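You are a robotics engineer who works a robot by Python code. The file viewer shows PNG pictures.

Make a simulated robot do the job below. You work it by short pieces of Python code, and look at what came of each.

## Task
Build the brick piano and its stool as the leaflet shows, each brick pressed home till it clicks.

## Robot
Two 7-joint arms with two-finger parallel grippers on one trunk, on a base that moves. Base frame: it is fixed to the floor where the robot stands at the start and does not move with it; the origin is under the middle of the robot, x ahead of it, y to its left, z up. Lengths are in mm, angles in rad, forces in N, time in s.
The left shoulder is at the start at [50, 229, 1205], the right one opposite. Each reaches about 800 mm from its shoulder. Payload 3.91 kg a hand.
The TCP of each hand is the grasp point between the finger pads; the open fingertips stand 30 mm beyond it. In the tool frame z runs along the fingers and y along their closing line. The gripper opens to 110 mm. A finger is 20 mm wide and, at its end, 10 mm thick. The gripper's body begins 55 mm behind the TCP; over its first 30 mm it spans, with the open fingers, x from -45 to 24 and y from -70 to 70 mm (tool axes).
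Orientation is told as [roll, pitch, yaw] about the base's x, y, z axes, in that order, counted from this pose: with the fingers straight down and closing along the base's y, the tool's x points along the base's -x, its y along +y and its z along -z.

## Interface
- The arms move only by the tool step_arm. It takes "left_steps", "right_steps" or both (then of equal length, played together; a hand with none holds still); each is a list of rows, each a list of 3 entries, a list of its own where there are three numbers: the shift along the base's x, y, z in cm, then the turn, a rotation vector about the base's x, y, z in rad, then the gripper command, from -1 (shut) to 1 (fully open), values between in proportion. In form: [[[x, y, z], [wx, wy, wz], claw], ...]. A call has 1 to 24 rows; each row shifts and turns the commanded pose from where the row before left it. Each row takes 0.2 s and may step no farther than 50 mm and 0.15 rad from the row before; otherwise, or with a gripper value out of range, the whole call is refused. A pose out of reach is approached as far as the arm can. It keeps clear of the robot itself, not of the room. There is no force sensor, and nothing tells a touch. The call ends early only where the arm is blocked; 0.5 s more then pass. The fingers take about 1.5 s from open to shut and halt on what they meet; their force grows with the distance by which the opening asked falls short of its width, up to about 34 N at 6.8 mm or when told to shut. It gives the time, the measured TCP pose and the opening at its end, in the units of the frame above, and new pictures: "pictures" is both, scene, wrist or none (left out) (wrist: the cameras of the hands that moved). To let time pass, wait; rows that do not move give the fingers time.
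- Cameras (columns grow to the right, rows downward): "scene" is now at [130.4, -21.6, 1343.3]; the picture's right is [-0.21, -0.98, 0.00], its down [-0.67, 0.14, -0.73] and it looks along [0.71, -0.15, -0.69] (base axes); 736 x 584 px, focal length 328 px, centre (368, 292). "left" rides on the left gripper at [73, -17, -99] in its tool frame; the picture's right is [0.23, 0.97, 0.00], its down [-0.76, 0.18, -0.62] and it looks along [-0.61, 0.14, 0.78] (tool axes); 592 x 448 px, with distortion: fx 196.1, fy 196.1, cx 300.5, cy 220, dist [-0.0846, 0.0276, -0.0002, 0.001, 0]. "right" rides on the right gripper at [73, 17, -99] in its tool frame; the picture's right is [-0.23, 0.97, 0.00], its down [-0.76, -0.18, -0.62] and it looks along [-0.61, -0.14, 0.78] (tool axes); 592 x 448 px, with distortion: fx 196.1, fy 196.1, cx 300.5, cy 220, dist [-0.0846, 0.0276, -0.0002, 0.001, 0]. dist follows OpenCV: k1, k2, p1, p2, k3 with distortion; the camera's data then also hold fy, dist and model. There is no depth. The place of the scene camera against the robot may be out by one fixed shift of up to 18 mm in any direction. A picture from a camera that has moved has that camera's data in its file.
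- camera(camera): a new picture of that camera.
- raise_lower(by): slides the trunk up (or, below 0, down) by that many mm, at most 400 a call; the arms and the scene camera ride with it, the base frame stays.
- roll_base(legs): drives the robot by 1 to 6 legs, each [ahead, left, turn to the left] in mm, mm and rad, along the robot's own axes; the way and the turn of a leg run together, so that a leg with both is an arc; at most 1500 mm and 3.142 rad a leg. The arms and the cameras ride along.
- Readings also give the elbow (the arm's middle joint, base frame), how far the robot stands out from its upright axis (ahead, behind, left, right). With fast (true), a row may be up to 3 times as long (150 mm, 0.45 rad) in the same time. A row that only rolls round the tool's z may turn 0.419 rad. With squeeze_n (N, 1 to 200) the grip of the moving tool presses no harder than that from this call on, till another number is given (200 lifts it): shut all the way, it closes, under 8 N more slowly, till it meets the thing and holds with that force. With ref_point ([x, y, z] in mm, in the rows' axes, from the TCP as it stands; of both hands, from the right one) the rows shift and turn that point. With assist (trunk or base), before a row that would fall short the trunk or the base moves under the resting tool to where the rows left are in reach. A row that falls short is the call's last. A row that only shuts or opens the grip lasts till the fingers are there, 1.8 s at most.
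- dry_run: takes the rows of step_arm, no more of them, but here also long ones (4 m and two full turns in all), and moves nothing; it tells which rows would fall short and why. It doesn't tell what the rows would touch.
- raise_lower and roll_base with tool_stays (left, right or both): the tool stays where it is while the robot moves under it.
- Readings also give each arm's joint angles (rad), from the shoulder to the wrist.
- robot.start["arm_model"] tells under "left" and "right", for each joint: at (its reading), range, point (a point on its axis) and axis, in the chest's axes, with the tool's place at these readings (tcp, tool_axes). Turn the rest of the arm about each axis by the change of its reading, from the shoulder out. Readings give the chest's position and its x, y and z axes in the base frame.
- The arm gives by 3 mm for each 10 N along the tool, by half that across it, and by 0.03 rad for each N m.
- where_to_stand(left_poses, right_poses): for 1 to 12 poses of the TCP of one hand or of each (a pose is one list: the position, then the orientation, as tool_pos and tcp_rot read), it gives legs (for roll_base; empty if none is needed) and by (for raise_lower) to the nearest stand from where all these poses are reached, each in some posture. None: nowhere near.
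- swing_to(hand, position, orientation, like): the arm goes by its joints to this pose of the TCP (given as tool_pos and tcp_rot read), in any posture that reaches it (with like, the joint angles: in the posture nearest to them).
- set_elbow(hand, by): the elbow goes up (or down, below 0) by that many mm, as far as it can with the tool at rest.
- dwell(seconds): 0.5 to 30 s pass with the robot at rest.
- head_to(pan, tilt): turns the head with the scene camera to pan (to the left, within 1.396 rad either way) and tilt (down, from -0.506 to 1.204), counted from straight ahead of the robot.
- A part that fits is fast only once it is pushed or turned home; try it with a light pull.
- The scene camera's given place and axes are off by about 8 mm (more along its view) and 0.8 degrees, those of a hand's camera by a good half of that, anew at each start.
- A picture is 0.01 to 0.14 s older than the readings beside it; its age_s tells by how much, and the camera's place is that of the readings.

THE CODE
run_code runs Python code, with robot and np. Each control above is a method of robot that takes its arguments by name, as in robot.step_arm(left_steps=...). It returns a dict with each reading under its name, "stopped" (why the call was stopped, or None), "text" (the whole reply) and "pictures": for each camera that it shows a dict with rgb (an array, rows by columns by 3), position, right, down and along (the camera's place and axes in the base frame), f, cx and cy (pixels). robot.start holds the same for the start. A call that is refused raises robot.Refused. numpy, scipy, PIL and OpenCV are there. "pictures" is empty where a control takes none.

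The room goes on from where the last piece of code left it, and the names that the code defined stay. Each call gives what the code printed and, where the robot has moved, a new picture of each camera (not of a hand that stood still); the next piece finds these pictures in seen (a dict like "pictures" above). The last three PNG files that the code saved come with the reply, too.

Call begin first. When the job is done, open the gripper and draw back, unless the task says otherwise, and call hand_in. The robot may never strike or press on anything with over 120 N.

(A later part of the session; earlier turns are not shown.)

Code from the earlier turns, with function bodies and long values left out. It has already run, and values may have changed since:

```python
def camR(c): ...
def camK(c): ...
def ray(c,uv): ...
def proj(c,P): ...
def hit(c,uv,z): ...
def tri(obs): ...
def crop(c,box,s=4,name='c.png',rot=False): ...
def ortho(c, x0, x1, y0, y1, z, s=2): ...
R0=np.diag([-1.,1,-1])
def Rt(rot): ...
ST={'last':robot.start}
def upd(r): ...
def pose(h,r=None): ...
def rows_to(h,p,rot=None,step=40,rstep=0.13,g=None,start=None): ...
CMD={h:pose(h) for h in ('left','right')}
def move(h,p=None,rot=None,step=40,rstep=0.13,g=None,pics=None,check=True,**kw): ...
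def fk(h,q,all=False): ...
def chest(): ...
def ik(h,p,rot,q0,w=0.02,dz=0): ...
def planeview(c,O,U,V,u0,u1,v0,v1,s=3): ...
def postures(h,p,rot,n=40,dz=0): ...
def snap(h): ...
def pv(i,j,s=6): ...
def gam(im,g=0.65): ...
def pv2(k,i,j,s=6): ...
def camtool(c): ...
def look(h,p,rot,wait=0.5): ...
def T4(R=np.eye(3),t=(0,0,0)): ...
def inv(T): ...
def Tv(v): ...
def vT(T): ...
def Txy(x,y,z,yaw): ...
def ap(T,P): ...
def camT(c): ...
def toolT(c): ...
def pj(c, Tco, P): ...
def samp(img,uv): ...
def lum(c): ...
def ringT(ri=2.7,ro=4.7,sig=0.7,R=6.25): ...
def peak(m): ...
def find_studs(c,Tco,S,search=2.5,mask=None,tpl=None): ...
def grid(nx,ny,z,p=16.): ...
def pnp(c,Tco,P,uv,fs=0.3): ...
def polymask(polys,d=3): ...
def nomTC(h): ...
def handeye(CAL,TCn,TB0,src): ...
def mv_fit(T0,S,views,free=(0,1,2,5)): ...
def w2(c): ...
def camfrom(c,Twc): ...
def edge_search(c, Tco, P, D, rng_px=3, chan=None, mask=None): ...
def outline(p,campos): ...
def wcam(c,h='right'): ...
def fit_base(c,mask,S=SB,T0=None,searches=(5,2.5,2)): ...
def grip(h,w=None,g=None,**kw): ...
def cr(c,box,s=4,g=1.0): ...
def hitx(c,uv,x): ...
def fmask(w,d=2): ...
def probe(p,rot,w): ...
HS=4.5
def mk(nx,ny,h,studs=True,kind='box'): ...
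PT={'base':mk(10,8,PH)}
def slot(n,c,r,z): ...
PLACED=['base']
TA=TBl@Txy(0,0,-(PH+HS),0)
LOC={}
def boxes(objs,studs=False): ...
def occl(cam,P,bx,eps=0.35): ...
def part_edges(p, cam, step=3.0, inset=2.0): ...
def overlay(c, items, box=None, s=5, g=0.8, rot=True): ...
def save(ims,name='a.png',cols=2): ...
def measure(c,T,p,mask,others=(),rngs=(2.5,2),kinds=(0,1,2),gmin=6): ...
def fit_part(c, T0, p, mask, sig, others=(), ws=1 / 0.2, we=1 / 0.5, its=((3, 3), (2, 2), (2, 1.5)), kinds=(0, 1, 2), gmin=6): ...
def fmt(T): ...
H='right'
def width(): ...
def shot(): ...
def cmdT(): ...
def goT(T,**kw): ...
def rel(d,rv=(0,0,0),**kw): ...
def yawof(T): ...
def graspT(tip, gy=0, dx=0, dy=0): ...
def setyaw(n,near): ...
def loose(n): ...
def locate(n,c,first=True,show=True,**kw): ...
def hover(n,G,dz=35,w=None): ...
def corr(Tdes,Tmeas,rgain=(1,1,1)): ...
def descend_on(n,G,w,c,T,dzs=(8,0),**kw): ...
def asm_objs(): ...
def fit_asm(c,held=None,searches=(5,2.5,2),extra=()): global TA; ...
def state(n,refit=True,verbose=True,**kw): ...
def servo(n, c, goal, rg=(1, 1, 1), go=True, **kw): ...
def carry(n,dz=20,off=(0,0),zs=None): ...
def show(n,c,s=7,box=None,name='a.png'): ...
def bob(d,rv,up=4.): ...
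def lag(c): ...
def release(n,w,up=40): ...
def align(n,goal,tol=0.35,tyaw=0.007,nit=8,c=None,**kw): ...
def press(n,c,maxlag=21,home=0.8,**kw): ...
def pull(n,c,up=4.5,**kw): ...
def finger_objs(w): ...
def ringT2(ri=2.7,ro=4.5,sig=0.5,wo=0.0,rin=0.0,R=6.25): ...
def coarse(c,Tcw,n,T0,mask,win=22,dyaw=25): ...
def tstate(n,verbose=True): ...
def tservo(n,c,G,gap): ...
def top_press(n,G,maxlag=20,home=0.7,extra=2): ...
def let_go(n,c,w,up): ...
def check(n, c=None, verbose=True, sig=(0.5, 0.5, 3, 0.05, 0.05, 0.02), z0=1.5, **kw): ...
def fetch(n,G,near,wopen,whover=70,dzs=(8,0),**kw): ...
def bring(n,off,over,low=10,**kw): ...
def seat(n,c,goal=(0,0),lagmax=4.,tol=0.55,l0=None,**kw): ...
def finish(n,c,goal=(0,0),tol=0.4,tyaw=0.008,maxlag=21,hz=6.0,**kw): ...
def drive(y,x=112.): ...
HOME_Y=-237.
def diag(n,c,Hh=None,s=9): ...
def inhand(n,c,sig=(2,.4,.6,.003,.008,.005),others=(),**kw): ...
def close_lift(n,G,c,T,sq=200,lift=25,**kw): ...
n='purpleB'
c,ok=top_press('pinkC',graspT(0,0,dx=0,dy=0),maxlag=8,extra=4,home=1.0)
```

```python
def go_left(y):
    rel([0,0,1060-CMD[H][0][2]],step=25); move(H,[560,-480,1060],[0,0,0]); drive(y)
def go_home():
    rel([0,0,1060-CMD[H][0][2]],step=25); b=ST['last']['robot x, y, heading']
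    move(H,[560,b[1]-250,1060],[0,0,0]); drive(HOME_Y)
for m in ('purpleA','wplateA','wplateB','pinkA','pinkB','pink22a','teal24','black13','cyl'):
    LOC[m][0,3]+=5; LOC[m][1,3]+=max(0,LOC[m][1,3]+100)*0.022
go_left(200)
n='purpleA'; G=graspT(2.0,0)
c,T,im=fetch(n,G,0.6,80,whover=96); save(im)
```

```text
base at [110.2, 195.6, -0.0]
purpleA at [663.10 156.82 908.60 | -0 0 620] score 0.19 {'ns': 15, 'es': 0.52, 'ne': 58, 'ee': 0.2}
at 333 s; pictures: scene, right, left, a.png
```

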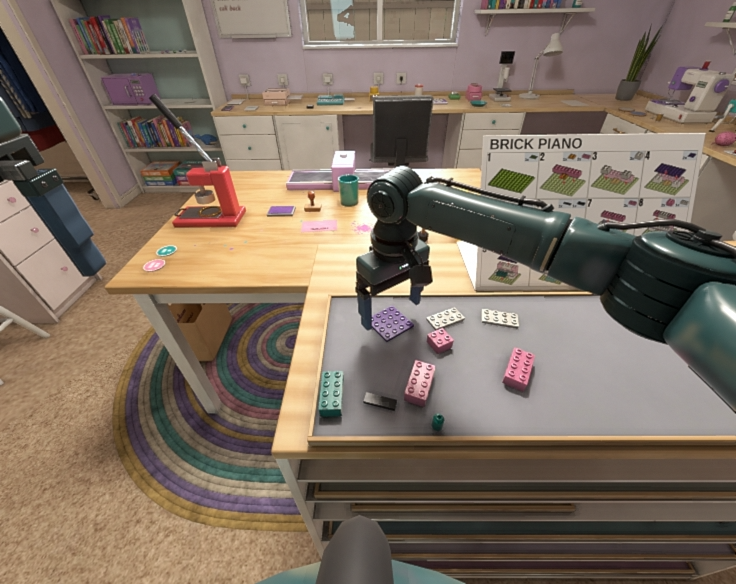

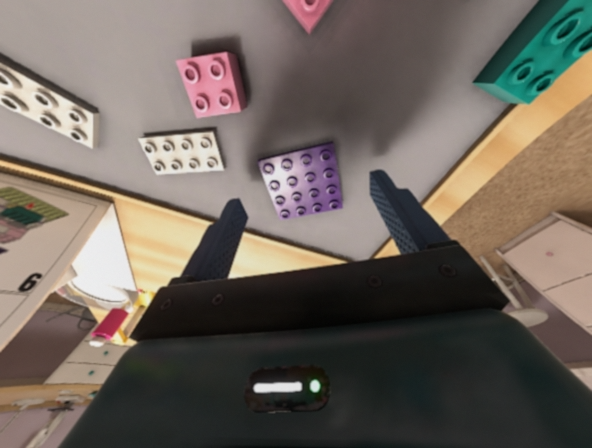

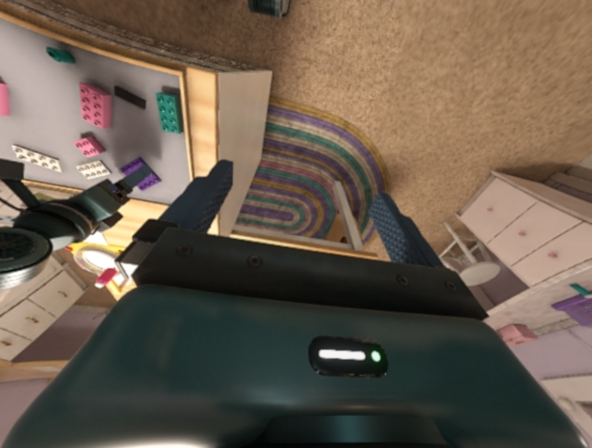

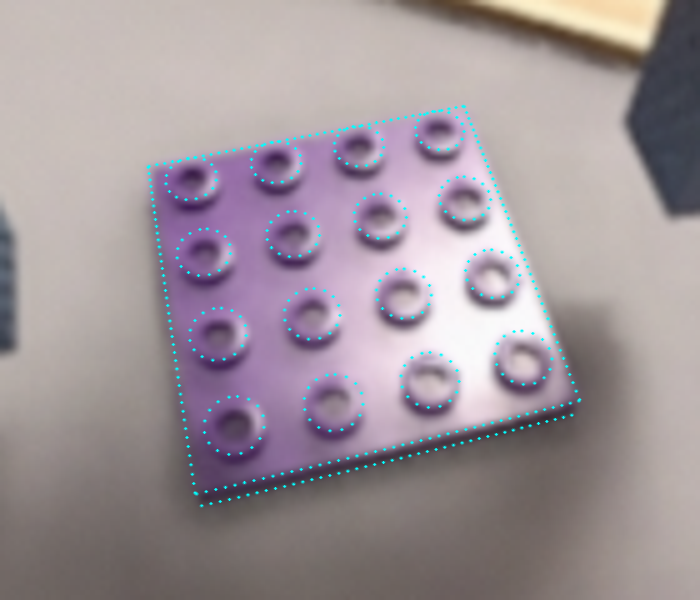

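```python
for m in ('wplateA','pink22a'): locate(m,c)
c,T=descend_on(n,G,78,c,T,dzs=(8,3,0))
c=close_lift(n,G,c,T)
go_home()
c=bring(n,(-2,0),14,low=14)
show(n,c,s=7)
```

```text
wplateA at [672.62 52.07 907.63 | 2 1 -1141] score 0.23 {'ns': 8, 'es': 0.1, 'ne': 79, 'ee': 0.27}
pink22a at [613.28 73.32 907.94 | -0 1 478] score 0.25 {'ns': 4, 'es': 0.15, 'ne': 62, 'ee': 0.11}
 dz 8 tool in part [0.00 1.12 42.15 | 0 -2 -4] read z 950.1
 dz 3 tool in part [0.19 -0.31 34.59 | 0 0 6] read z 942.6
 dz 0 tool in part [-0.14 -0.05 32.63 | 6 8 -2] read z 940.4
shut: width 62.5 read z 940.3 [-0.67 0.27 32.64 | 1 3 -2] {'ns': 16, 'es': 0.32, 'ne': 67, 'ee': 0.24}
held: tool in part [-0.64 0.29 32.73 | 1 4 -3] {'ns': 16, 'es': 0.3, 'ne': 78, 'ee': 0.2} width 62.5
base at [110.9, -239.0, 0.003]
E [-1.54 -1.91 24.19 | -11 -7 -4] | hand [-0.46 0.09 32.71 | 2 9 -3] | lag 4.7 | asm 27 0.09 [568.06 -618.16 908.93 | 1 -0 -109] (16, 0.11, 76, 0.21)
E [-2.28 0.59 14.20 | -4 3 -4] | hand [-0.44 0.08 32.69 | 2 9 -3] | lag 4.2 | asm 22 0.12 [568.43 -617.77 908.30 | 0 -1 -109] (16, 0.1, 63, 0.19)
at 349 s; pictures: scene, right, left, a.png
```

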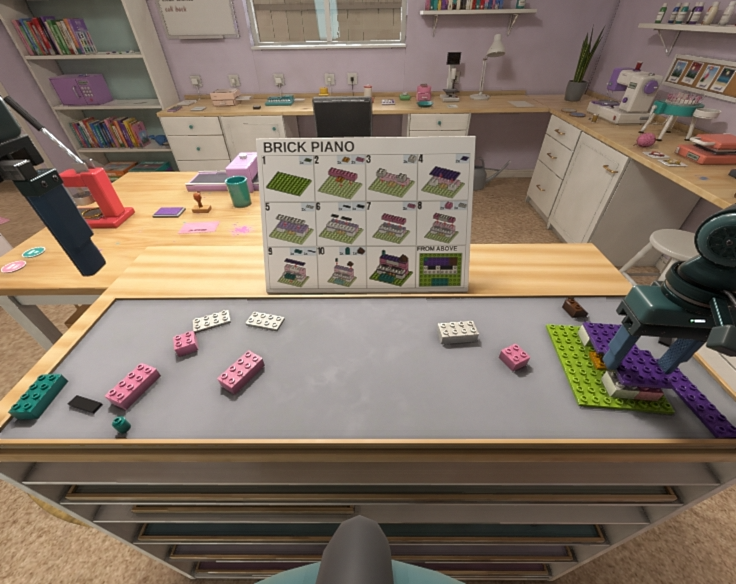

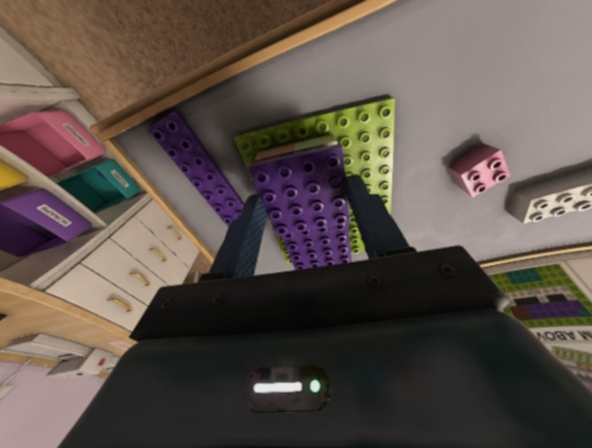

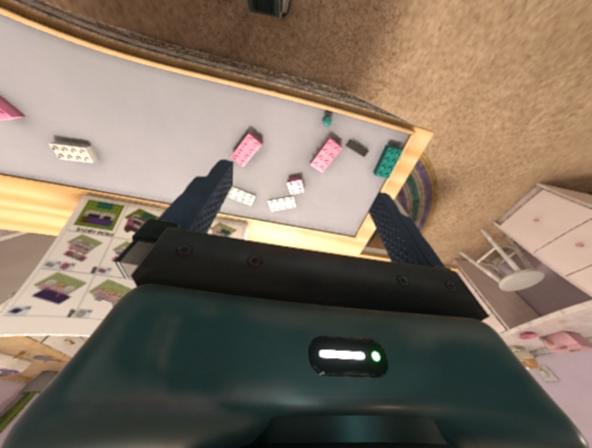

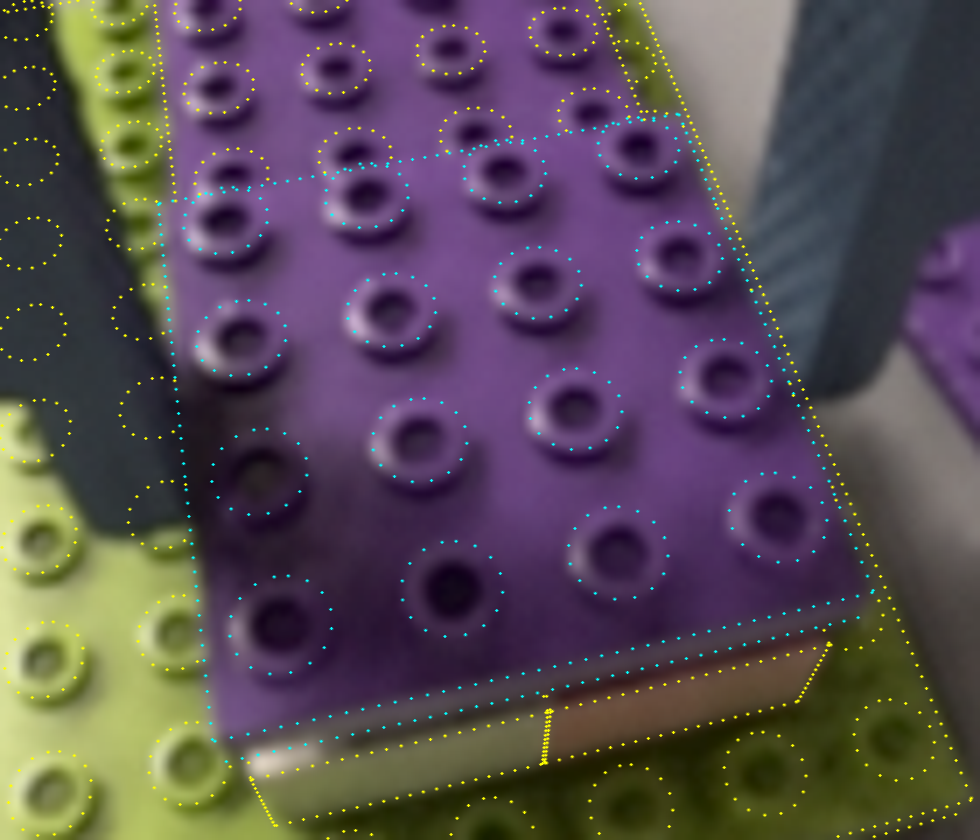

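```python
def rezero(c):
    p,r=CMD[H]; p=p.copy(); p[2]=c['Tw'][2,3]-1.0; CMD[H]=(p,r)
_bring0=bring
def bring(n,off,over,low=10,**kw):
    c=_bring0(n,off,over,low,**kw); rezero(c); return c
rezero(c)
def align(n,goal,tol=0.35,tyaw=0.007,nit=8,c=None,up=4.,**kw):
    for i in range(nit+1):
        if c is None or i: c=state(n,**kw)
        v=vT(c['E']); e=v[:3]-goal
        if np.abs(e[:2]).max()<tol and abs(e[2])<0.9 and abs(v[5])<tyaw and np.abs(v[3:5]).max()<0.018: return c,True
        if i==nit: break
        d,rv=servo(n,c,goal,go=False)
        if abs(v[5])<tyaw: rv[2]=0
        elif abs(v[5])<0.012: rv[2]*=0.6
        rv[:2]*=(np.abs(rv[:2])>0.009)*0.7
        g=1.0 if np.abs(e[:2]).max()>1.4 else 0.6
        if up: bob(d*[g,g,1],rv,up)
        else: rel(d*[g,g,0.7*(abs(e[2])>0.6)],rv)
    return c,False
servo(n,c,(-1.6,0,5.6)); c=state(n)
c,ok=align(n,(-0.2,-0.1,5.2),tol=0.45,c=c,up=0); print(ok)
if ok:
    c=seat(n,c,(-0.1,-0.1)); c,ok=press(n,c,maxlag=24); print('home',ok)
    if ok: ok=pull(n,c)
show(n,c,s=7)
```

```text
E [-1.68 0.53 4.84 | 1 -2 1] | hand [-0.49 0.08 32.70 | 3 8 -3] | lag 0.5 | asm 21 0.13 [568.39 -618.41 908.58 | 0 -0 -109] (16, 0.13, 78, 0.21)
E [-0.89 -0.35 4.34 | 0 8 0] | hand [-0.25 0.01 32.12 | 2 -0 -2] | lag -1.1 | asm 23 0.14 [568.19 -618.14 908.02 | 1 0 -110] (16, 0.1, 76, 0.41)
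E [0.47 -0.42 4.31 | -0 0 1] | hand [-0.41 0.05 32.54 | 3 6 -3] | lag -1.2 | asm 23 0.13 [568.60 -618.18 908.11 | 0 0 -110] (16, 0.1, 54, 0.29)
E [0.61 -0.39 5.27 | 1 1 1] | hand [-0.44 0.05 32.55 | 3 5 -3] | lag -0.9 | asm 23 0.12 [566.79 -618.39 908.05 | 1 0 -111] (16, 0.1, 75, 0.19)
E [0.41 0.46 5.82 | 1 -1 1] | hand [-0.40 0.06 32.53 | 3 7 -3] | lag -0.2 | asm 22 0.15 [568.13 -618.60 908.33 | 0 -1 -110] (16, 0.11, 66, 0.27)
E [-0.76 0.62 5.22 | 2 5 2] | hand [-0.22 0.04 32.16 | 2 2 -3] | lag -0.3 | asm 21 0.09 [568.32 -618.19 908.67 | 0 0 -111] (16, 0.12, 75, 0.49)
E [0.49 -0.55 5.56 | 1 2 0] | hand [-0.42 0.05 32.54 | 3 6 -2] | lag -0.1 | asm 23 0.15 [567.82 -617.84 908.19 | 1 -0 -110] (16, 0.1, 70, 0.22)
E [0.56 -0.45 5.68 | 1 0 1] | hand [-0.41 0.07 32.57 | 3 6 -2] | lag 0.0 | asm 23 0.11 [567.82 -617.91 908.12 | 0 0 -110] (16, 0.11, 79, 0.18)
E [0.56 -0.33 5.79 | 1 1 1] | hand [-0.39 0.05 32.50 | 3 5 -3] | lag 0.1 | asm 23 0.14 [567.84 -617.90 908.14 | 0 0 -110] (16, 0.1, 77, 0.16)
False
at 353 s; pictures: scene, right, a.png
```

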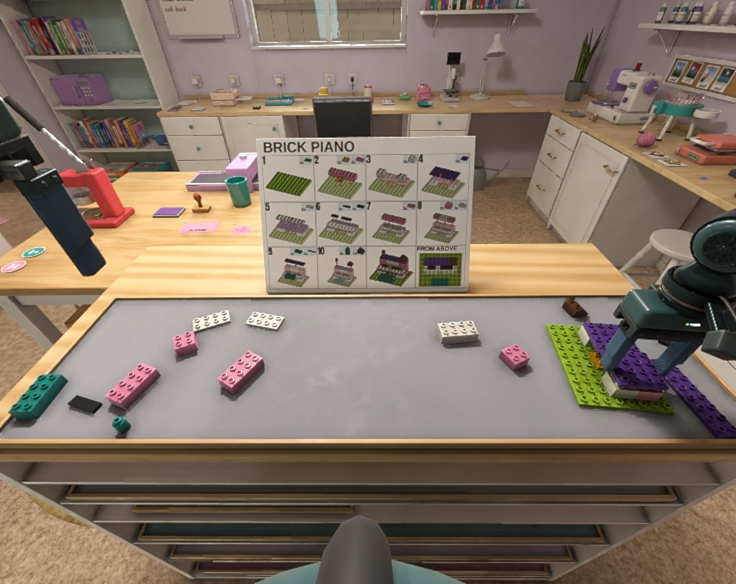

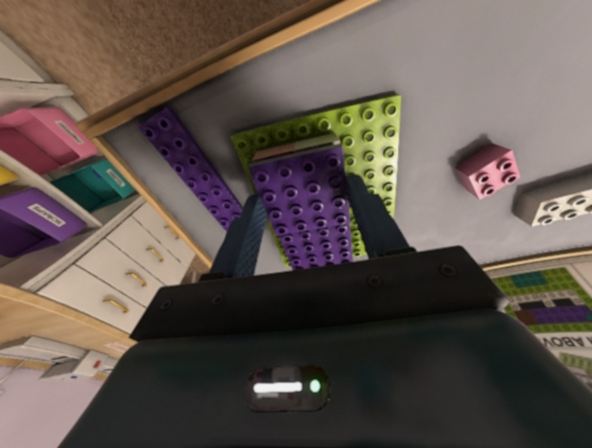

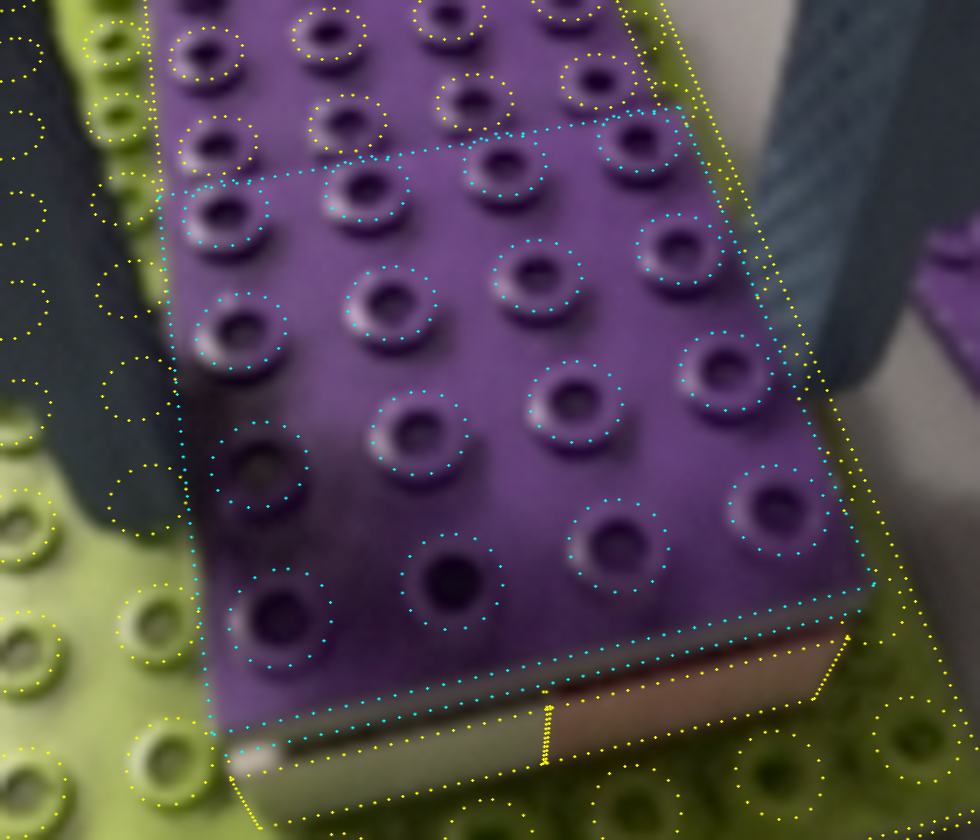

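```python
c=seat(n,c,(0,-0.1),tol=0.75,l0=0.5); c,ok=press(n,c,maxlag=24); print('home',ok)
if ok: ok=pull(n,c)
show(n,c,s=7)
```

```text
E [-0.73 0.84 5.21 | 2 3 2] | hand [-0.18 0.04 32.17 | 2 3 -2] | lag 0.8 | asm 21 0.15 [568.56 -618.19 908.46 | 0 -0 -110] (16, 0.13, 70, 0.44)
E [0.72 -0.99 3.78 | 1 2 3] | hand [-0.44 0.07 32.56 | 3 5 -4] | lag -0.6 | asm 24 0.15 [568.16 -617.22 907.83 | 1 1 -109] (16, 0.1, 57, 0.22)
E [-0.60 -1.22 4.15 | 0 3 1] | hand [-0.21 0.03 32.18 | 2 2 -3] | lag 0.5 | asm 24 0.14 [568.85 -618.18 908.67 | 1 0 -109] (16, 0.1, 71, 0.5)
E [-0.59 -1.20 4.09 | 0 3 1] | hand [-0.26 0.03 32.25 | 2 2 -4] | lag 0.8 | asm 24 0.14 [568.87 -618.20 908.66 | 1 0 -109] (16, 0.11, 74, 0.49)
E [-0.94 0.16 4.50 | 0 -13 2] | hand [1.34 -0.10 31.29 | 2 20 -4] | lag -0.2 | asm 23 0.11 [569.16 -617.40 907.87 | 0 -0 -110] (16, 0.71, 75, 0.28)
E [-0.96 0.16 4.51 | -0 -15 2] | hand [1.40 -0.11 31.31 | 2 22 -4] | lag 0.1 | asm 23 0.1 [569.18 -617.40 907.85 | 1 -0 -110] (16, 0.74, 80, 0.32)
E [-0.95 0.11 4.54 | 2 -12 4] | hand [1.34 -0.10 31.22 | 2 20 -5] | lag 1.4 | asm 23 0.13 [569.54 -618.07 908.90 | 2 -0 -111] (16, 0.7, 78, 0.27)
E [-0.92 0.13 4.49 | 2 -11 3] | hand [1.28 -0.11 31.27 | 2 18 -4] | lag 1.7 | asm 23 0.13 [569.58 -618.04 908.90 | 2 -0 -111] (16, 0.68, 76, 0.34)
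E [-0.85 0.13 4.24 | 1 -14 2] | hand [1.28 -0.09 31.42 | 1 21 -3] | lag 2.0 | asm 23 0.13 [570.28 -618.30 909.04 | 2 -1 -112] (16, 0.71, 75, 0.31)
E [-0.81 0.09 4.31 | 1 -6 3] | hand [1.02 -0.07 31.36 | 2 14 -4] | lag 0.4 | asm 23 0.12 [570.71 -617.18 907.90 | 2 -0 -110] (16, 0.57, 80, 0.39)
E [-0.94 0.12 4.48 | 1 -9 3] | hand [1.24 -0.09 31.21 | 1 17 -5] | lag 0.7 | asm 23 0.14 [570.76 -617.18 907.89 | 2 -0 -110] (16, 0.65, 77, 0.34)
E [-0.83 0.11 4.36 | -0 -6 3] | hand [1.08 -0.07 31.36 | 2 15 -5] | lag 1.5 | asm 23 0.13 [571.27 -618.16 908.40 | 1 -0 -111] (16, 0.6, 78, 0.31)
E [-0.89 0.12 4.35 | -1 -13 3] | hand [1.34 -0.09 31.35 | 2 21 -4] | lag 1.8 | asm 23 0.14 [571.57 -618.11 908.42 | 1 -0 -111] (16, 0.73, 77, 0.23)
E [-0.85 0.11 4.20 | 1 -13 3] | hand [1.28 -0.08 31.42 | 2 21 -4] | lag 3.0 | asm 23 0.14 [573.52 -618.07 909.33 | 2 -0 -110] (16, 0.71, 77, 0.29)
E [-0.82 0.12 4.21 | 1 -10 3] | hand [1.15 -0.07 31.41 | 1 18 -4] | lag 1.6 | asm 23 0.12 [573.55 -618.50 909.40 | 2 -0 -110] (16, 0.64, 77, 0.28)
E [-0.89 0.13 4.30 | -0 -11 2] | hand [1.23 -0.08 31.35 | 2 19 -4] | lag 1.4 | asm 23 0.13 [573.63 -619.44 908.95 | 1 -1 -110] (16, 0.69, 75, 0.27)
E [-0.88 0.14 4.26 | 1 -10 3] | hand [1.23 -0.11 31.34 | 2 18 -5] | lag 1.1 | asm 23 0.14 [575.23 -620.18 908.35 | 1 -0 -110] (16, 0.67, 78, 0.28)
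E [-0.85 0.12 4.29 | 1 -10 3] | hand [1.21 -0.07 31.30 | 1 18 -4] | lag 1.4 | asm 23 0.13 [575.71 -620.32 908.36 | 1 -0 -111] (16, 0.66, 76, 0.29)
E [-0.87 0.13 4.29 | 1 -11 3] | hand [1.24 -0.09 31.34 | 1 19 -4] | lag 1.7 | asm 23 0.14 [575.73 -620.32 908.33 | 1 -1 -111] (16, 0.67, 77, 0.24)
E [-0.86 0.13 4.32 | -1 -7 3] | hand [1.16 -0.08 31.31 | 2 16 -4] | lag 2.2 | asm 23 0.11 [576.09 -620.04 908.48 | 1 -0 -113] (16, 0.64, 77, 0.27)
not engaged
home False
at 363 s; pictures: scene, right, a.png
```

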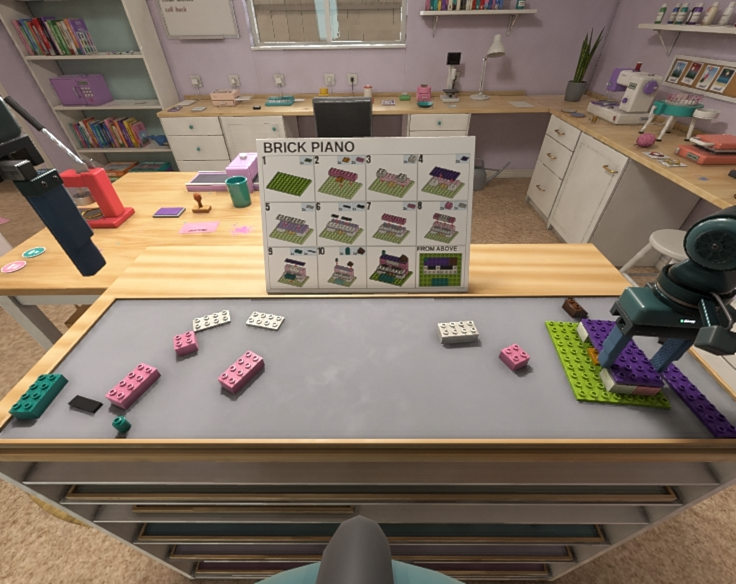

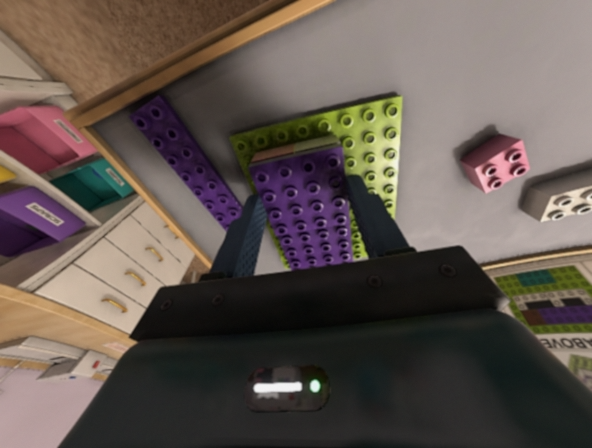

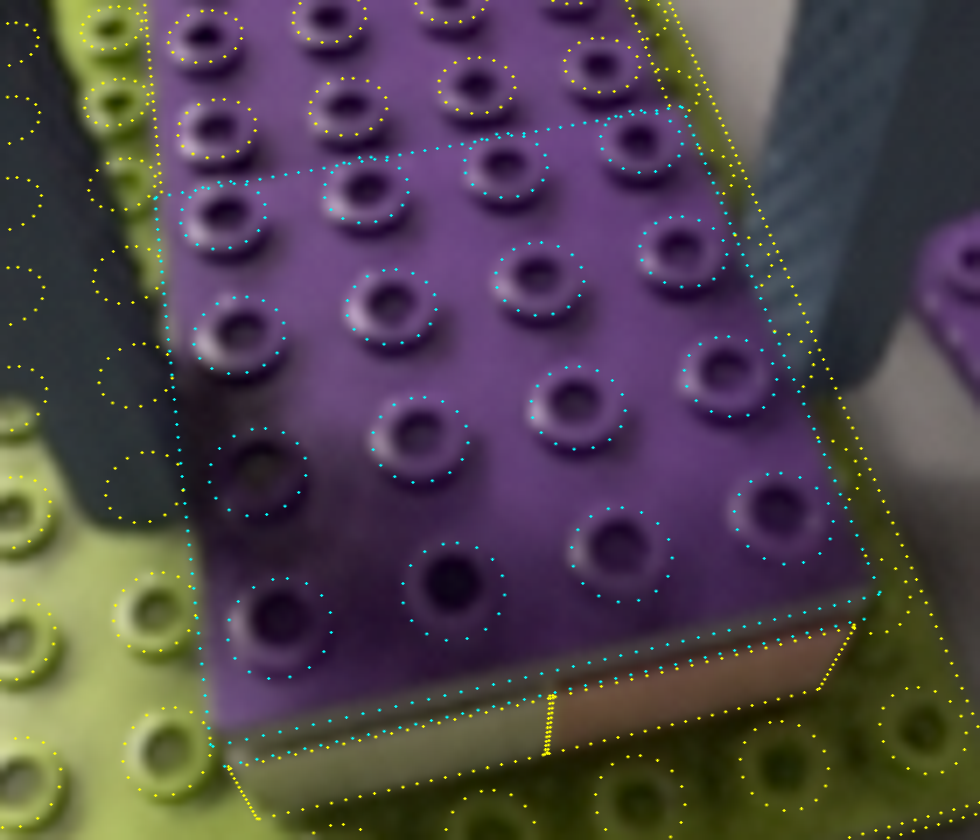

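```python
KW=dict(we=0.05,ws=5)
c=state(n,**KW)
c=seat(n,c,c['E'][:2,3],tol=0.75,l0=0.7,**KW); c,ok=press(n,c,maxlag=24,**KW); print('home',ok)
if ok: ok=pull(n,c,**KW)
show(n,c,s=7)
```

```text
E [0.36 -0.02 3.04 | -1 5 1] | hand [-0.43 0.04 32.60 | 2 4 -2] | lag 2.2 | asm 23 0.11 [576.09 -620.04 908.49 | 1 -0 -113] (16, 0.08, 80, 0.37)
E [0.37 -0.01 3.01 | -1 4 2] | hand [-0.44 0.04 32.61 | 2 5 -3] | lag 3.5 | asm 23 0.11 [576.25 -620.04 908.51 | 1 0 -113] (16, 0.09, 78, 0.39)
E [0.32 -0.00 3.03 | -1 5 2] | hand [-0.40 0.02 32.52 | 2 4 -2] | lag 4.7 | asm 23 0.11 [576.40 -620.13 908.48 | 1 -0 -114] (16, 0.08, 80, 0.39)
E [0.39 -0.01 2.70 | -0 -0 2] | hand [-0.47 0.04 32.62 | 3 4 -3] | lag 7.9 | asm 23 0.14 [576.38 -619.68 908.96 | 1 -1 -112] (16, 0.09, 77, 0.48)
E [0.42 -0.03 2.51 | -2 4 1] | hand [-0.75 0.04 32.55 | 3 -4 -3] | lag 10.4 | asm 23 0.14 [576.01 -619.95 908.70 | 1 -0 -112] (16, 0.08, 77, 0.35)
E [0.47 -0.02 2.27 | -3 5 2] | hand [-0.84 0.04 32.44 | 3 -7 -3] | lag 11.6 | asm 23 0.15 [576.40 -619.89 908.23 | 0 -0 -112] (16, 0.09, 80, 0.47)
E [0.69 -0.02 1.81 | -3 12 3] | hand [-1.01 0.01 32.17 | 4 -10 -4] | lag 13.2 | asm 23 0.13 [576.02 -619.92 908.51 | 1 1 -113] (16, 0.14, 72, 0.39)
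E [0.88 -0.06 1.23 | -5 14 4] | hand [-1.33 0.05 31.94 | 4 -17 -5] | lag 14.5 | asm 23 0.15 [577.20 -619.50 908.61 | 1 -0 -110] (16, 0.18, 63, 0.36)
E [1.19 -0.13 0.31 | -4 24 3] | hand [-1.81 0.13 31.86 | 3 -25 -4] | lag 15.6 | asm 23 0.13 [576.71 -619.72 908.71 | 1 -0 -113] (16, 0.27, 61, 0.37)
E [1.39 -0.15 -0.00 | -5 23 4] | hand [-2.01 0.15 31.68 | 4 -27 -6] | lag 16.2 | asm 23 0.11 [577.43 -620.33 907.81 | 0 -0 -111] (16, 0.29, 55, 0.3)
E [1.49 -0.18 -0.19 | -5 25 5] | hand [-2.06 0.17 31.62 | 4 -27 -6] | lag 2.5 | asm 23 0.11 [576.94 -620.58 908.84 | 1 0 -110] (16, 0.3, 53, 0.43)
home True
E [1.57 -0.26 -0.03 | -3 33 6] | hand [-2.05 0.18 31.61 | 4 -26 -6] | lag -0.6 | asm 23 0.15 [575.93 -621.50 910.03 | 3 4 -113] (16, 0.3, 54, 0.37)
pull: hand rose 1.4, part against the model 0.15
at 369 s; pictures: scene, right, a.png
```

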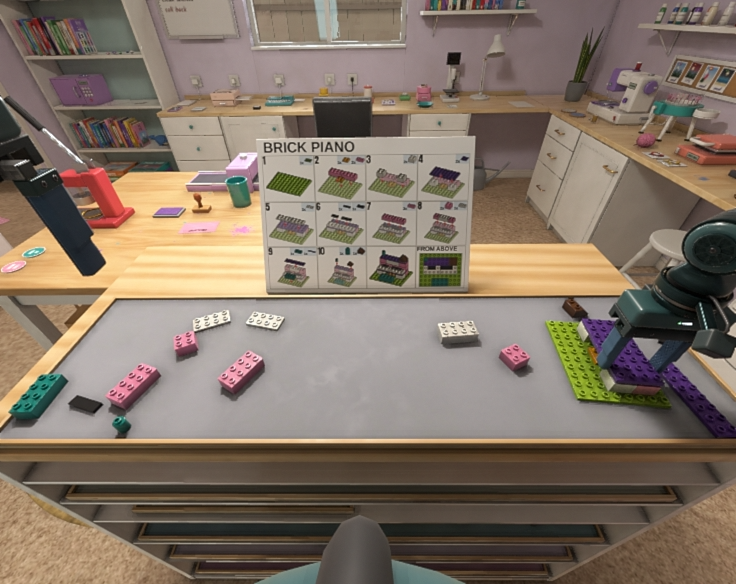

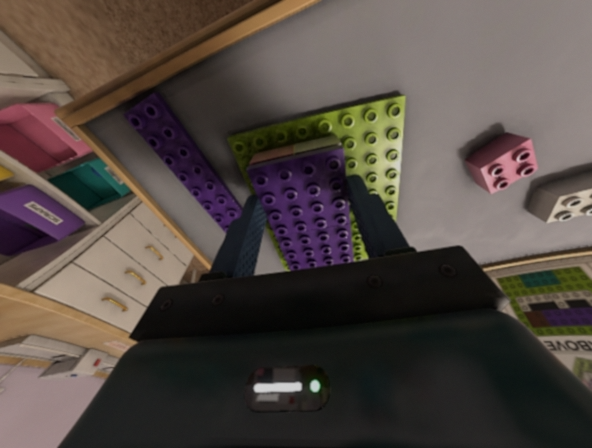

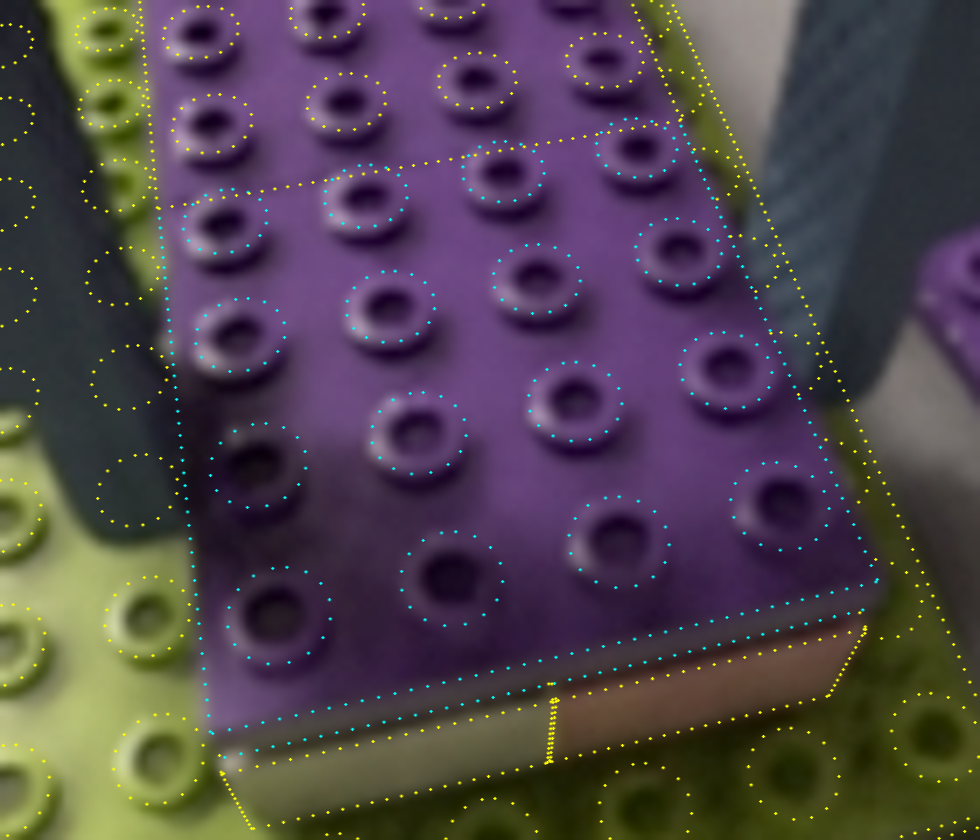

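```python
grip(H,76); rel([0,0,12],step=6); rel([0,0,12]); grip(H,100)
c=check(n,z0=1.5,sig=(.4,.4,3,.1,.1,.01),**KW); show(n,c,s=7)
```

```text
check purpleA [0.21 -0.03 1.28 | -14 60 1] {'ns': 16, 'es': 0.05, 'ne': 72, 'ee': 0.56} 34 0.11
at 372 s; pictures: scene, right, a.png
```

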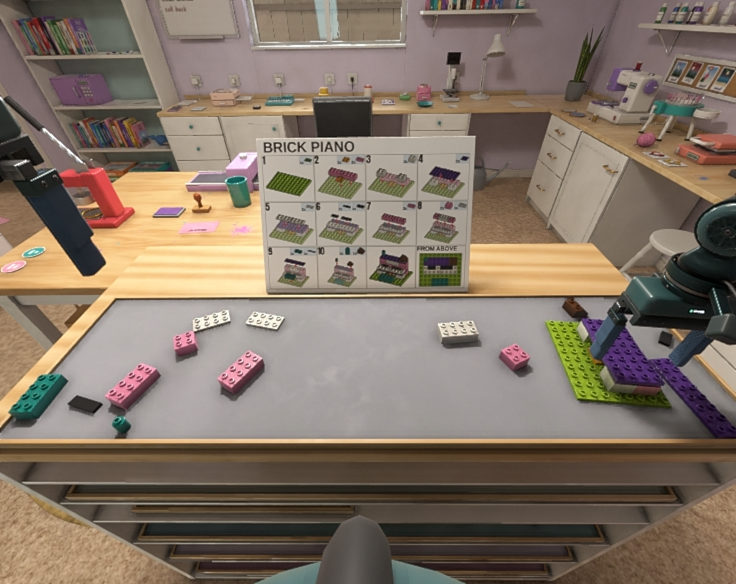

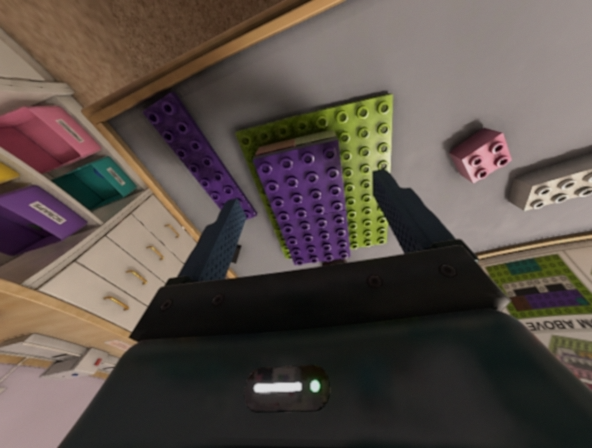

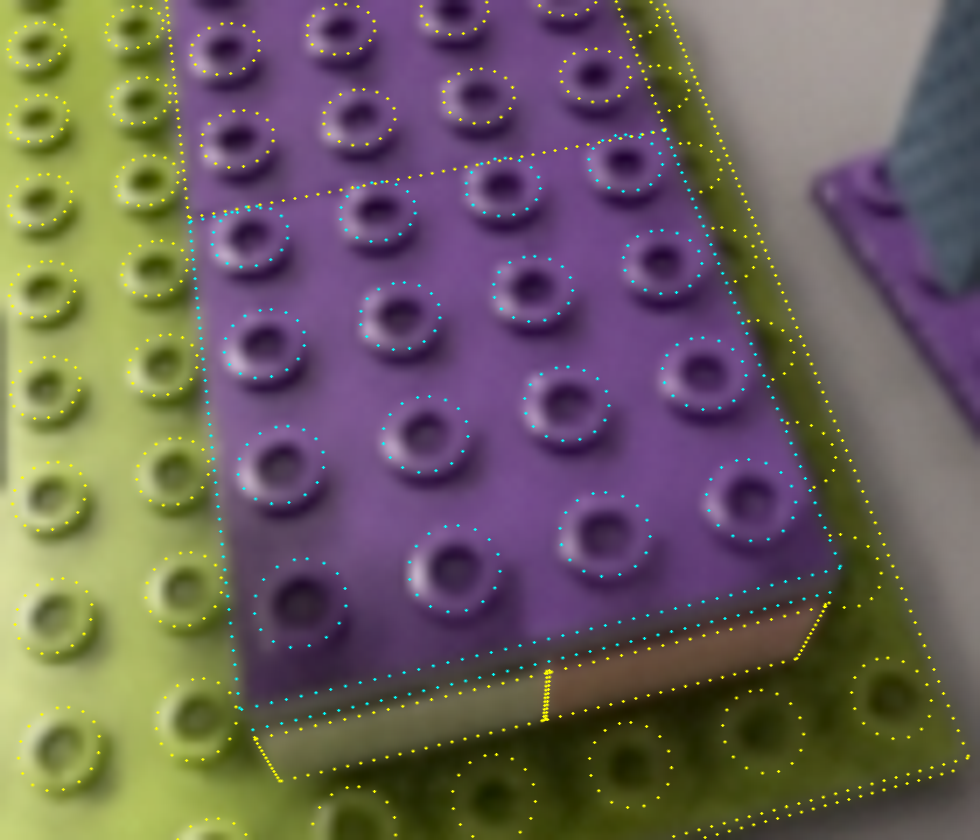

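```python
grip(H,8)
c,ok=top_press(n,graspT(0,0,dx=-16,dy=0),maxlag=22,extra=5,home=0.3); print(ok)
grip(H,100); rel([10,0,12])
c=check(n,z0=0.5,sig=(.4,.4,3,.1,.1,.01),**KW); show(n,c,s=7)
```

```text
tool [-0.26 -0.03 51.44 | 7 8 -2] gap 10.54 | lag -1.2 | asm 30 0.08 [577.56 -620.21 908.14 | 1 2 -114]
tool [-15.10 0.59 49.29 | -2 -4 -1] gap 8.39 | lag -0.9 | asm 28 0.1 [576.76 -620.19 909.09 | 1 1 -112]
tool [-15.98 0.14 47.64 | -2 -1 -1] gap 6.74 | lag 0.1 | asm 28 0.13 [577.57 -620.06 908.86 | 1 1 -111]
tool [-17.16 -0.15 44.33 | -0 -0 -1] gap 3.43 | lag -0.6 | asm 27 0.12 [577.81 -619.85 908.45 | 2 1 -112]
tool [-17.22 0.11 43.56 | -2 -3 -1] gap 2.66 | lag 1.3 | asm 27 0.11 [578.48 -620.29 908.09 | 2 1 -112]
tool [-17.22 0.15 43.52 | -3 -3 -2] gap 2.62 | lag 4.3 | asm 27 0.11 [578.49 -620.33 908.16 | 2 1 -112]
tool [-17.32 0.28 43.36 | -6 -5 -3] gap 2.46 | lag 7.3 | asm 27 0.11 [578.26 -620.93 908.28 | 2 1 -110]
tool [-17.48 0.12 42.59 | -5 -4 -2] gap 1.69 | lag 9.2 | asm 27 0.11 [577.72 -620.08 907.98 | 2 1 -111]
tool [-17.71 0.14 41.28 | -4 -4 -3] gap 0.38 | lag 9.7 | asm 27 0.11 [577.40 -620.65 907.85 | 1 0 -112]
tool [-17.83 0.19 41.24 | -5 -6 -3] gap 0.34 | lag 11.6 | asm 27 0.07 [577.39 -620.67 907.78 | 2 1 -112]
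tool [-18.01 0.18 40.92 | -5 -11 -3] gap 0.02 | lag 13.9 | asm 27 0.09 [577.85 -620.28 908.42 | 2 1 -111]
tool [-18.17 0.24 40.52 | -6 -16 -3] gap -0.38 | lag 17.9 | asm 27 0.12 [577.36 -621.57 907.71 | 2 1 -113]
True
check purpleA [0.18 -0.06 0.49 | -7 -12 -0] {'ns': 16, 'es': 0.06, 'ne': 64, 'ee': 0.29} 42 0.1
at 383 s; pictures: scene, right, a.png
```

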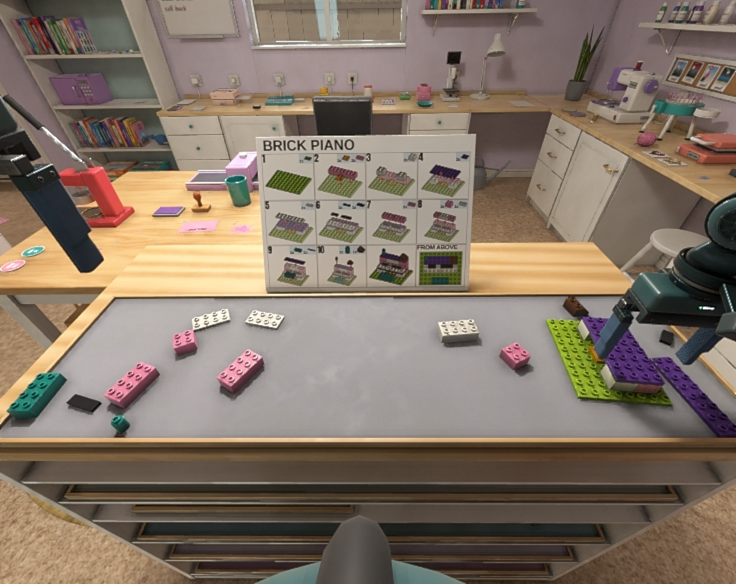

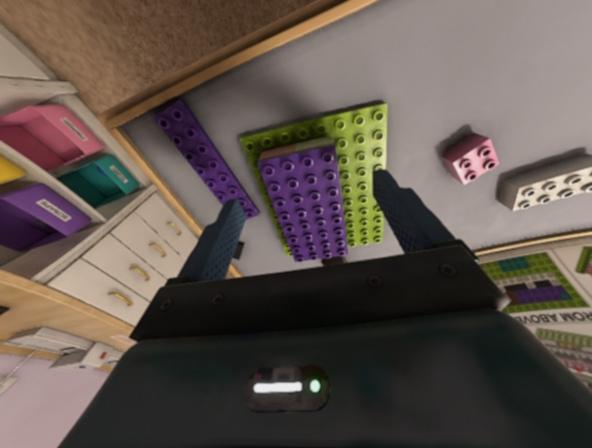

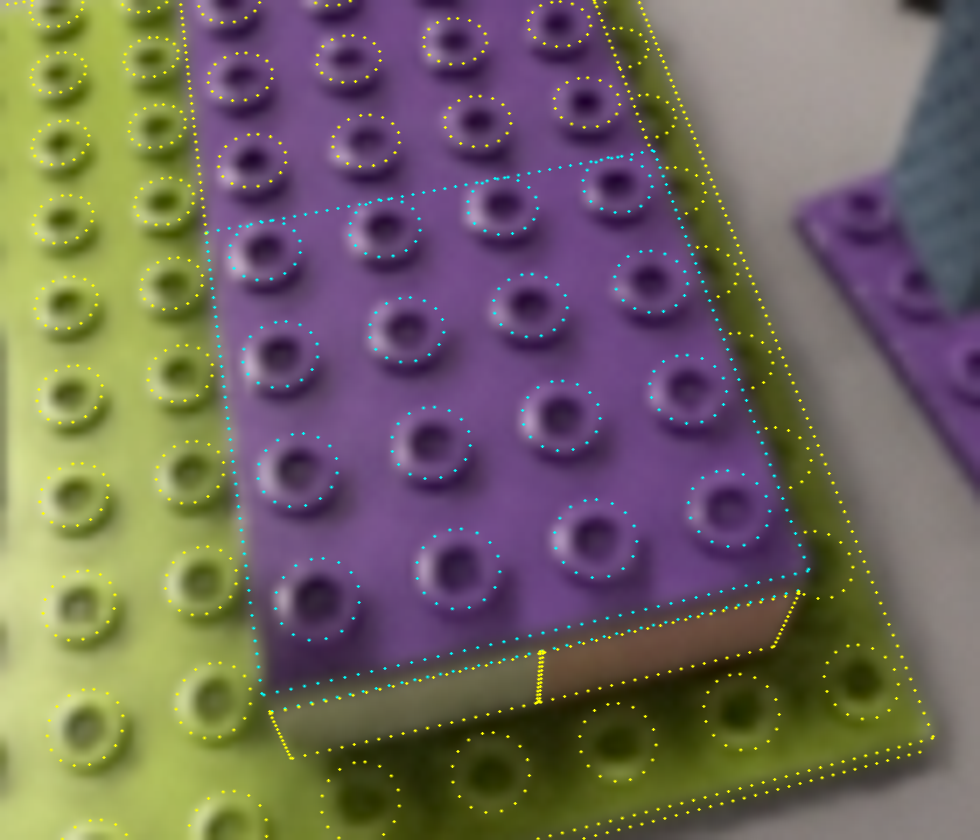

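```python
import io,contextlib
def quiet(f,*a,tail=3,**k):
    b=io.StringIO()
    try:
        with contextlib.redirect_stdout(b): r=f(*a,**k)
    finally: print('\n'.join(b.getvalue().splitlines()[-tail:]))
    return r
grip(H,8)
for dx,dy in ((-16,16),(16,-16)):
    c,ok=quiet(top_press,n,graspT(0,0,dx=dx,dy=dy),maxlag=16,extra=12,home=1.0,tail=4); print(ok)
def pull_test(n,G,w,up=5,**kw):
    # grip a placed part again and lift it a little
    was=n in PLACED
    if was: PLACED.remove(n)
    top=PT[n]['h']+(HS if len(PT[n]['S']) else 0); gap=G[2,3]-30-top
    grip(H,w); c=tstate(n,False); tservo(n,c,G,6); c=tstate(n,False); tservo(n,c,G,gap+4); c=tstate(n,False); tservo(n,c,G,gap); c=tstate(n)
    grip(H,g=-1); c=tstate(n); z0=c['Tw'][2,3]; g0=c['gap']; print('width',width())
    rel([0,0,up],step=2); c=tstate(n); rise=c['Tw'][2,3]-z0; dg=c['gap']-g0
    rel([0,0,-up-1],step=2); grip(H,w); rel([0,0,14],step=5)
    if was: PLACED.append(n)
    print('pull: hand rose %.1f, against the model %.2f'%(rise,dg)); return rise>1.5 and dg<0.6
print(pull_test(n,graspT(2.2,0),76))
PLACED.append(n)
```

```text
tool [-16.37 15.74 42.82 | -1 -1 -1] gap 1.92 | lag -1.4 | asm 26 0.1 [578.53 -620.74 907.93 | 1 0 -111]
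tool [-16.34 15.62 40.76 | -1 -4 -1] gap -0.14 | lag 0.5 | asm 26 0.09 [578.62 -620.88 908.95 | 1 -0 -112]
tool [-16.41 15.71 40.74 | -3 -6 -3] gap -0.16 | lag 2.4 | asm 26 0.09 [577.99 -620.63 907.84 | 1 0 -110]
tool [-16.68 15.84 40.60 | -7 -16 -4] gap -0.30 | lag 15.1 | asm 26 0.09 [578.23 -621.08 908.63 | 1 1 -111]
True
tool [17.41 -16.87 44.15 | -1 -1 -2] gap 3.25 | lag -0.5 | asm 30 0.14 [578.64 -621.62 908.44 | 2 0 -113]
tool [16.23 -16.77 41.55 | -3 -1 -2] gap 0.65 | lag -0.3 | asm 30 0.11 [578.39 -620.32 908.21 | 1 -0 -110]
tool [16.10 -16.78 41.50 | -3 -5 -2] gap 0.60 | lag 2.6 | asm 30 0.09 [578.46 -620.33 908.15 | 2 -0 -110]
tool [16.18 -16.82 40.37 | -2 -11 -3] gap -0.53 | lag 13.3 | asm 30 0.1 [578.91 -621.64 908.35 | 2 1 -110]
True
tool [-0.44 -0.14 32.13 | 0 -1 -1] gap -8.77 | lag -0.7 | asm 21 0.14 [577.92 -621.03 908.17 | 0 -0 -113]
tool [-0.40 0.08 32.02 | 0 -1 -2] gap -8.88 | lag -0.7 | asm 22 0.15 [577.85 -621.25 908.23 | 0 -0 -112]
width 62.9
tool [-0.41 0.11 32.09 | -1 -1 -2] gap -8.81 | lag -2.2 | asm 22 0.14 [577.46 -619.95 911.72 | 0 0 -110]
pull: hand rose 3.6, against the model 0.06
True
at 403 s; pictures: scene, right
```

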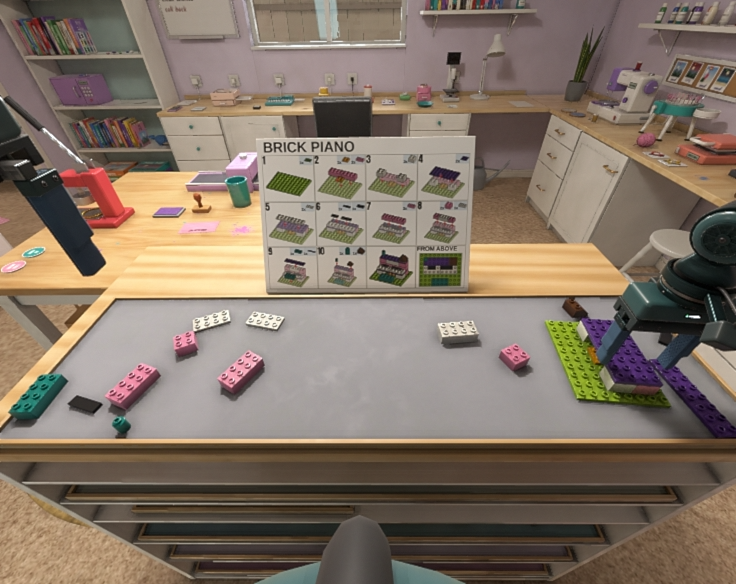

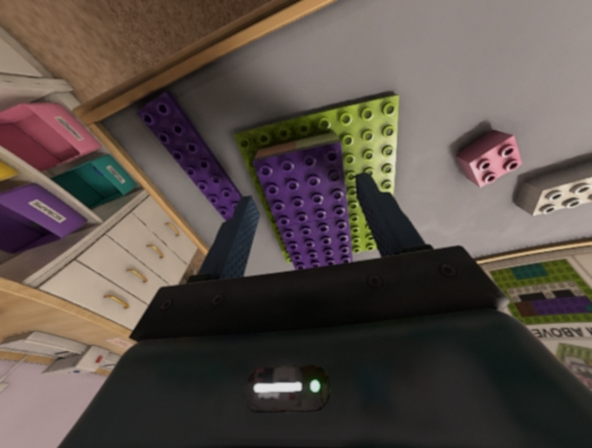

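```python
n='purpleB'; PLACED.remove(n); grip(H,8)
for dx,dy in ((-16,-16),(16,-16),(16,16)):
    c,ok=quiet(top_press,n,graspT(0,0,dx=dx,dy=dy),maxlag=16,extra=12,home=1.0,tail=3); print(ok)
PLACED.append(n)
print(pull_test(n,graspT(2.2,0),76))
rel([0,0,25]); grip(H,110)
goT(TA@Txy(0,-5,100,-np.pi/2)@T4(R0))
c=shot()
for m in ('purpleA','purpleB'): c=check(m,c,z0=0,sig=(.3,.3,2,.05,.05,.01),**KW)
save(overlay(c,[(c['Ta']@T,p,None) for T,p in asm_objs()],(170,70,450,260),5))
```

```text
tool [-16.52 -17.69 40.47 | -1 -4 5] gap -0.43 | lag -0.7 | asm 41 0.15 [577.99 -620.29 907.66 | -0 3 -110]
tool [-16.73 -17.75 40.38 | 0 -6 5] gap -0.52 | lag 2.5 | asm 41 0.15 [578.35 -619.20 907.99 | 1 3 -108]
tool [-16.98 -17.74 40.28 | -0 -14 5] gap -0.62 | lag 14.2 | asm 41 0.14 [578.70 -619.73 907.79 | 2 1 -109]
True
tool [16.21 -15.46 40.69 | 2 -2 -3] gap -0.21 | lag -0.8 | asm 27 0.16 [578.52 -619.99 907.92 | 1 3 -107]
tool [16.08 -15.42 40.69 | 0 -6 -4] gap -0.21 | lag 2.5 | asm 27 0.15 [578.76 -620.32 908.10 | 0 2 -109]
tool [15.94 -15.49 40.45 | 2 -12 -4] gap -0.45 | lag 14.1 | asm 27 0.15 [578.86 -619.80 908.04 | 1 3 -107]
True
tool [16.36 15.32 40.78 | 2 -5 -1] gap -0.12 | lag 0.6 | asm 37 0.15 [579.29 -619.87 907.96 | 1 4 -110]
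tool [16.26 15.38 40.80 | 2 -8 -1] gap -0.10 | lag 3.6 | asm 37 0.14 [579.40 -620.53 907.91 | 1 3 -109]
tool [16.09 15.54 40.55 | 0 -15 -2] gap -0.35 | lag 15.3 | asm 37 0.15 [578.77 -619.99 907.89 | 1 5 -109]
True
tool [0.53 -0.37 32.95 | 1 -2 -3] gap -7.95 | lag 0.1 | asm 29 0.17 [579.17 -619.69 908.42 | 1 3 -106]
tool [0.51 -0.04 32.92 | 0 -3 -2] gap -7.98 | lag 0.1 | asm 30 0.16 [579.13 -619.81 908.49 | 2 4 -107]
width 62.9
tool [0.50 -0.01 33.00 | -1 -3 -2] gap -7.90 | lag -0.2 | asm 30 0.16 [577.96 -618.72 913.02 | 1 4 -110]
pull: hand rose 4.6, against the model 0.08
True
check purpleA [0.22 -0.12 0.04 | -6 -1 3] {'ns': 16, 'es': 0.1, 'ne': 65, 'ee': 0.75} 46 0.1
check purpleB [-0.02 -0.02 0.34 | -10 -7 0] {'ns': 16, 'es': 0.12, 'ne': 66, 'ee': 0.65} 46 0.14
at 433 s; pictures: scene, right, a.png
```

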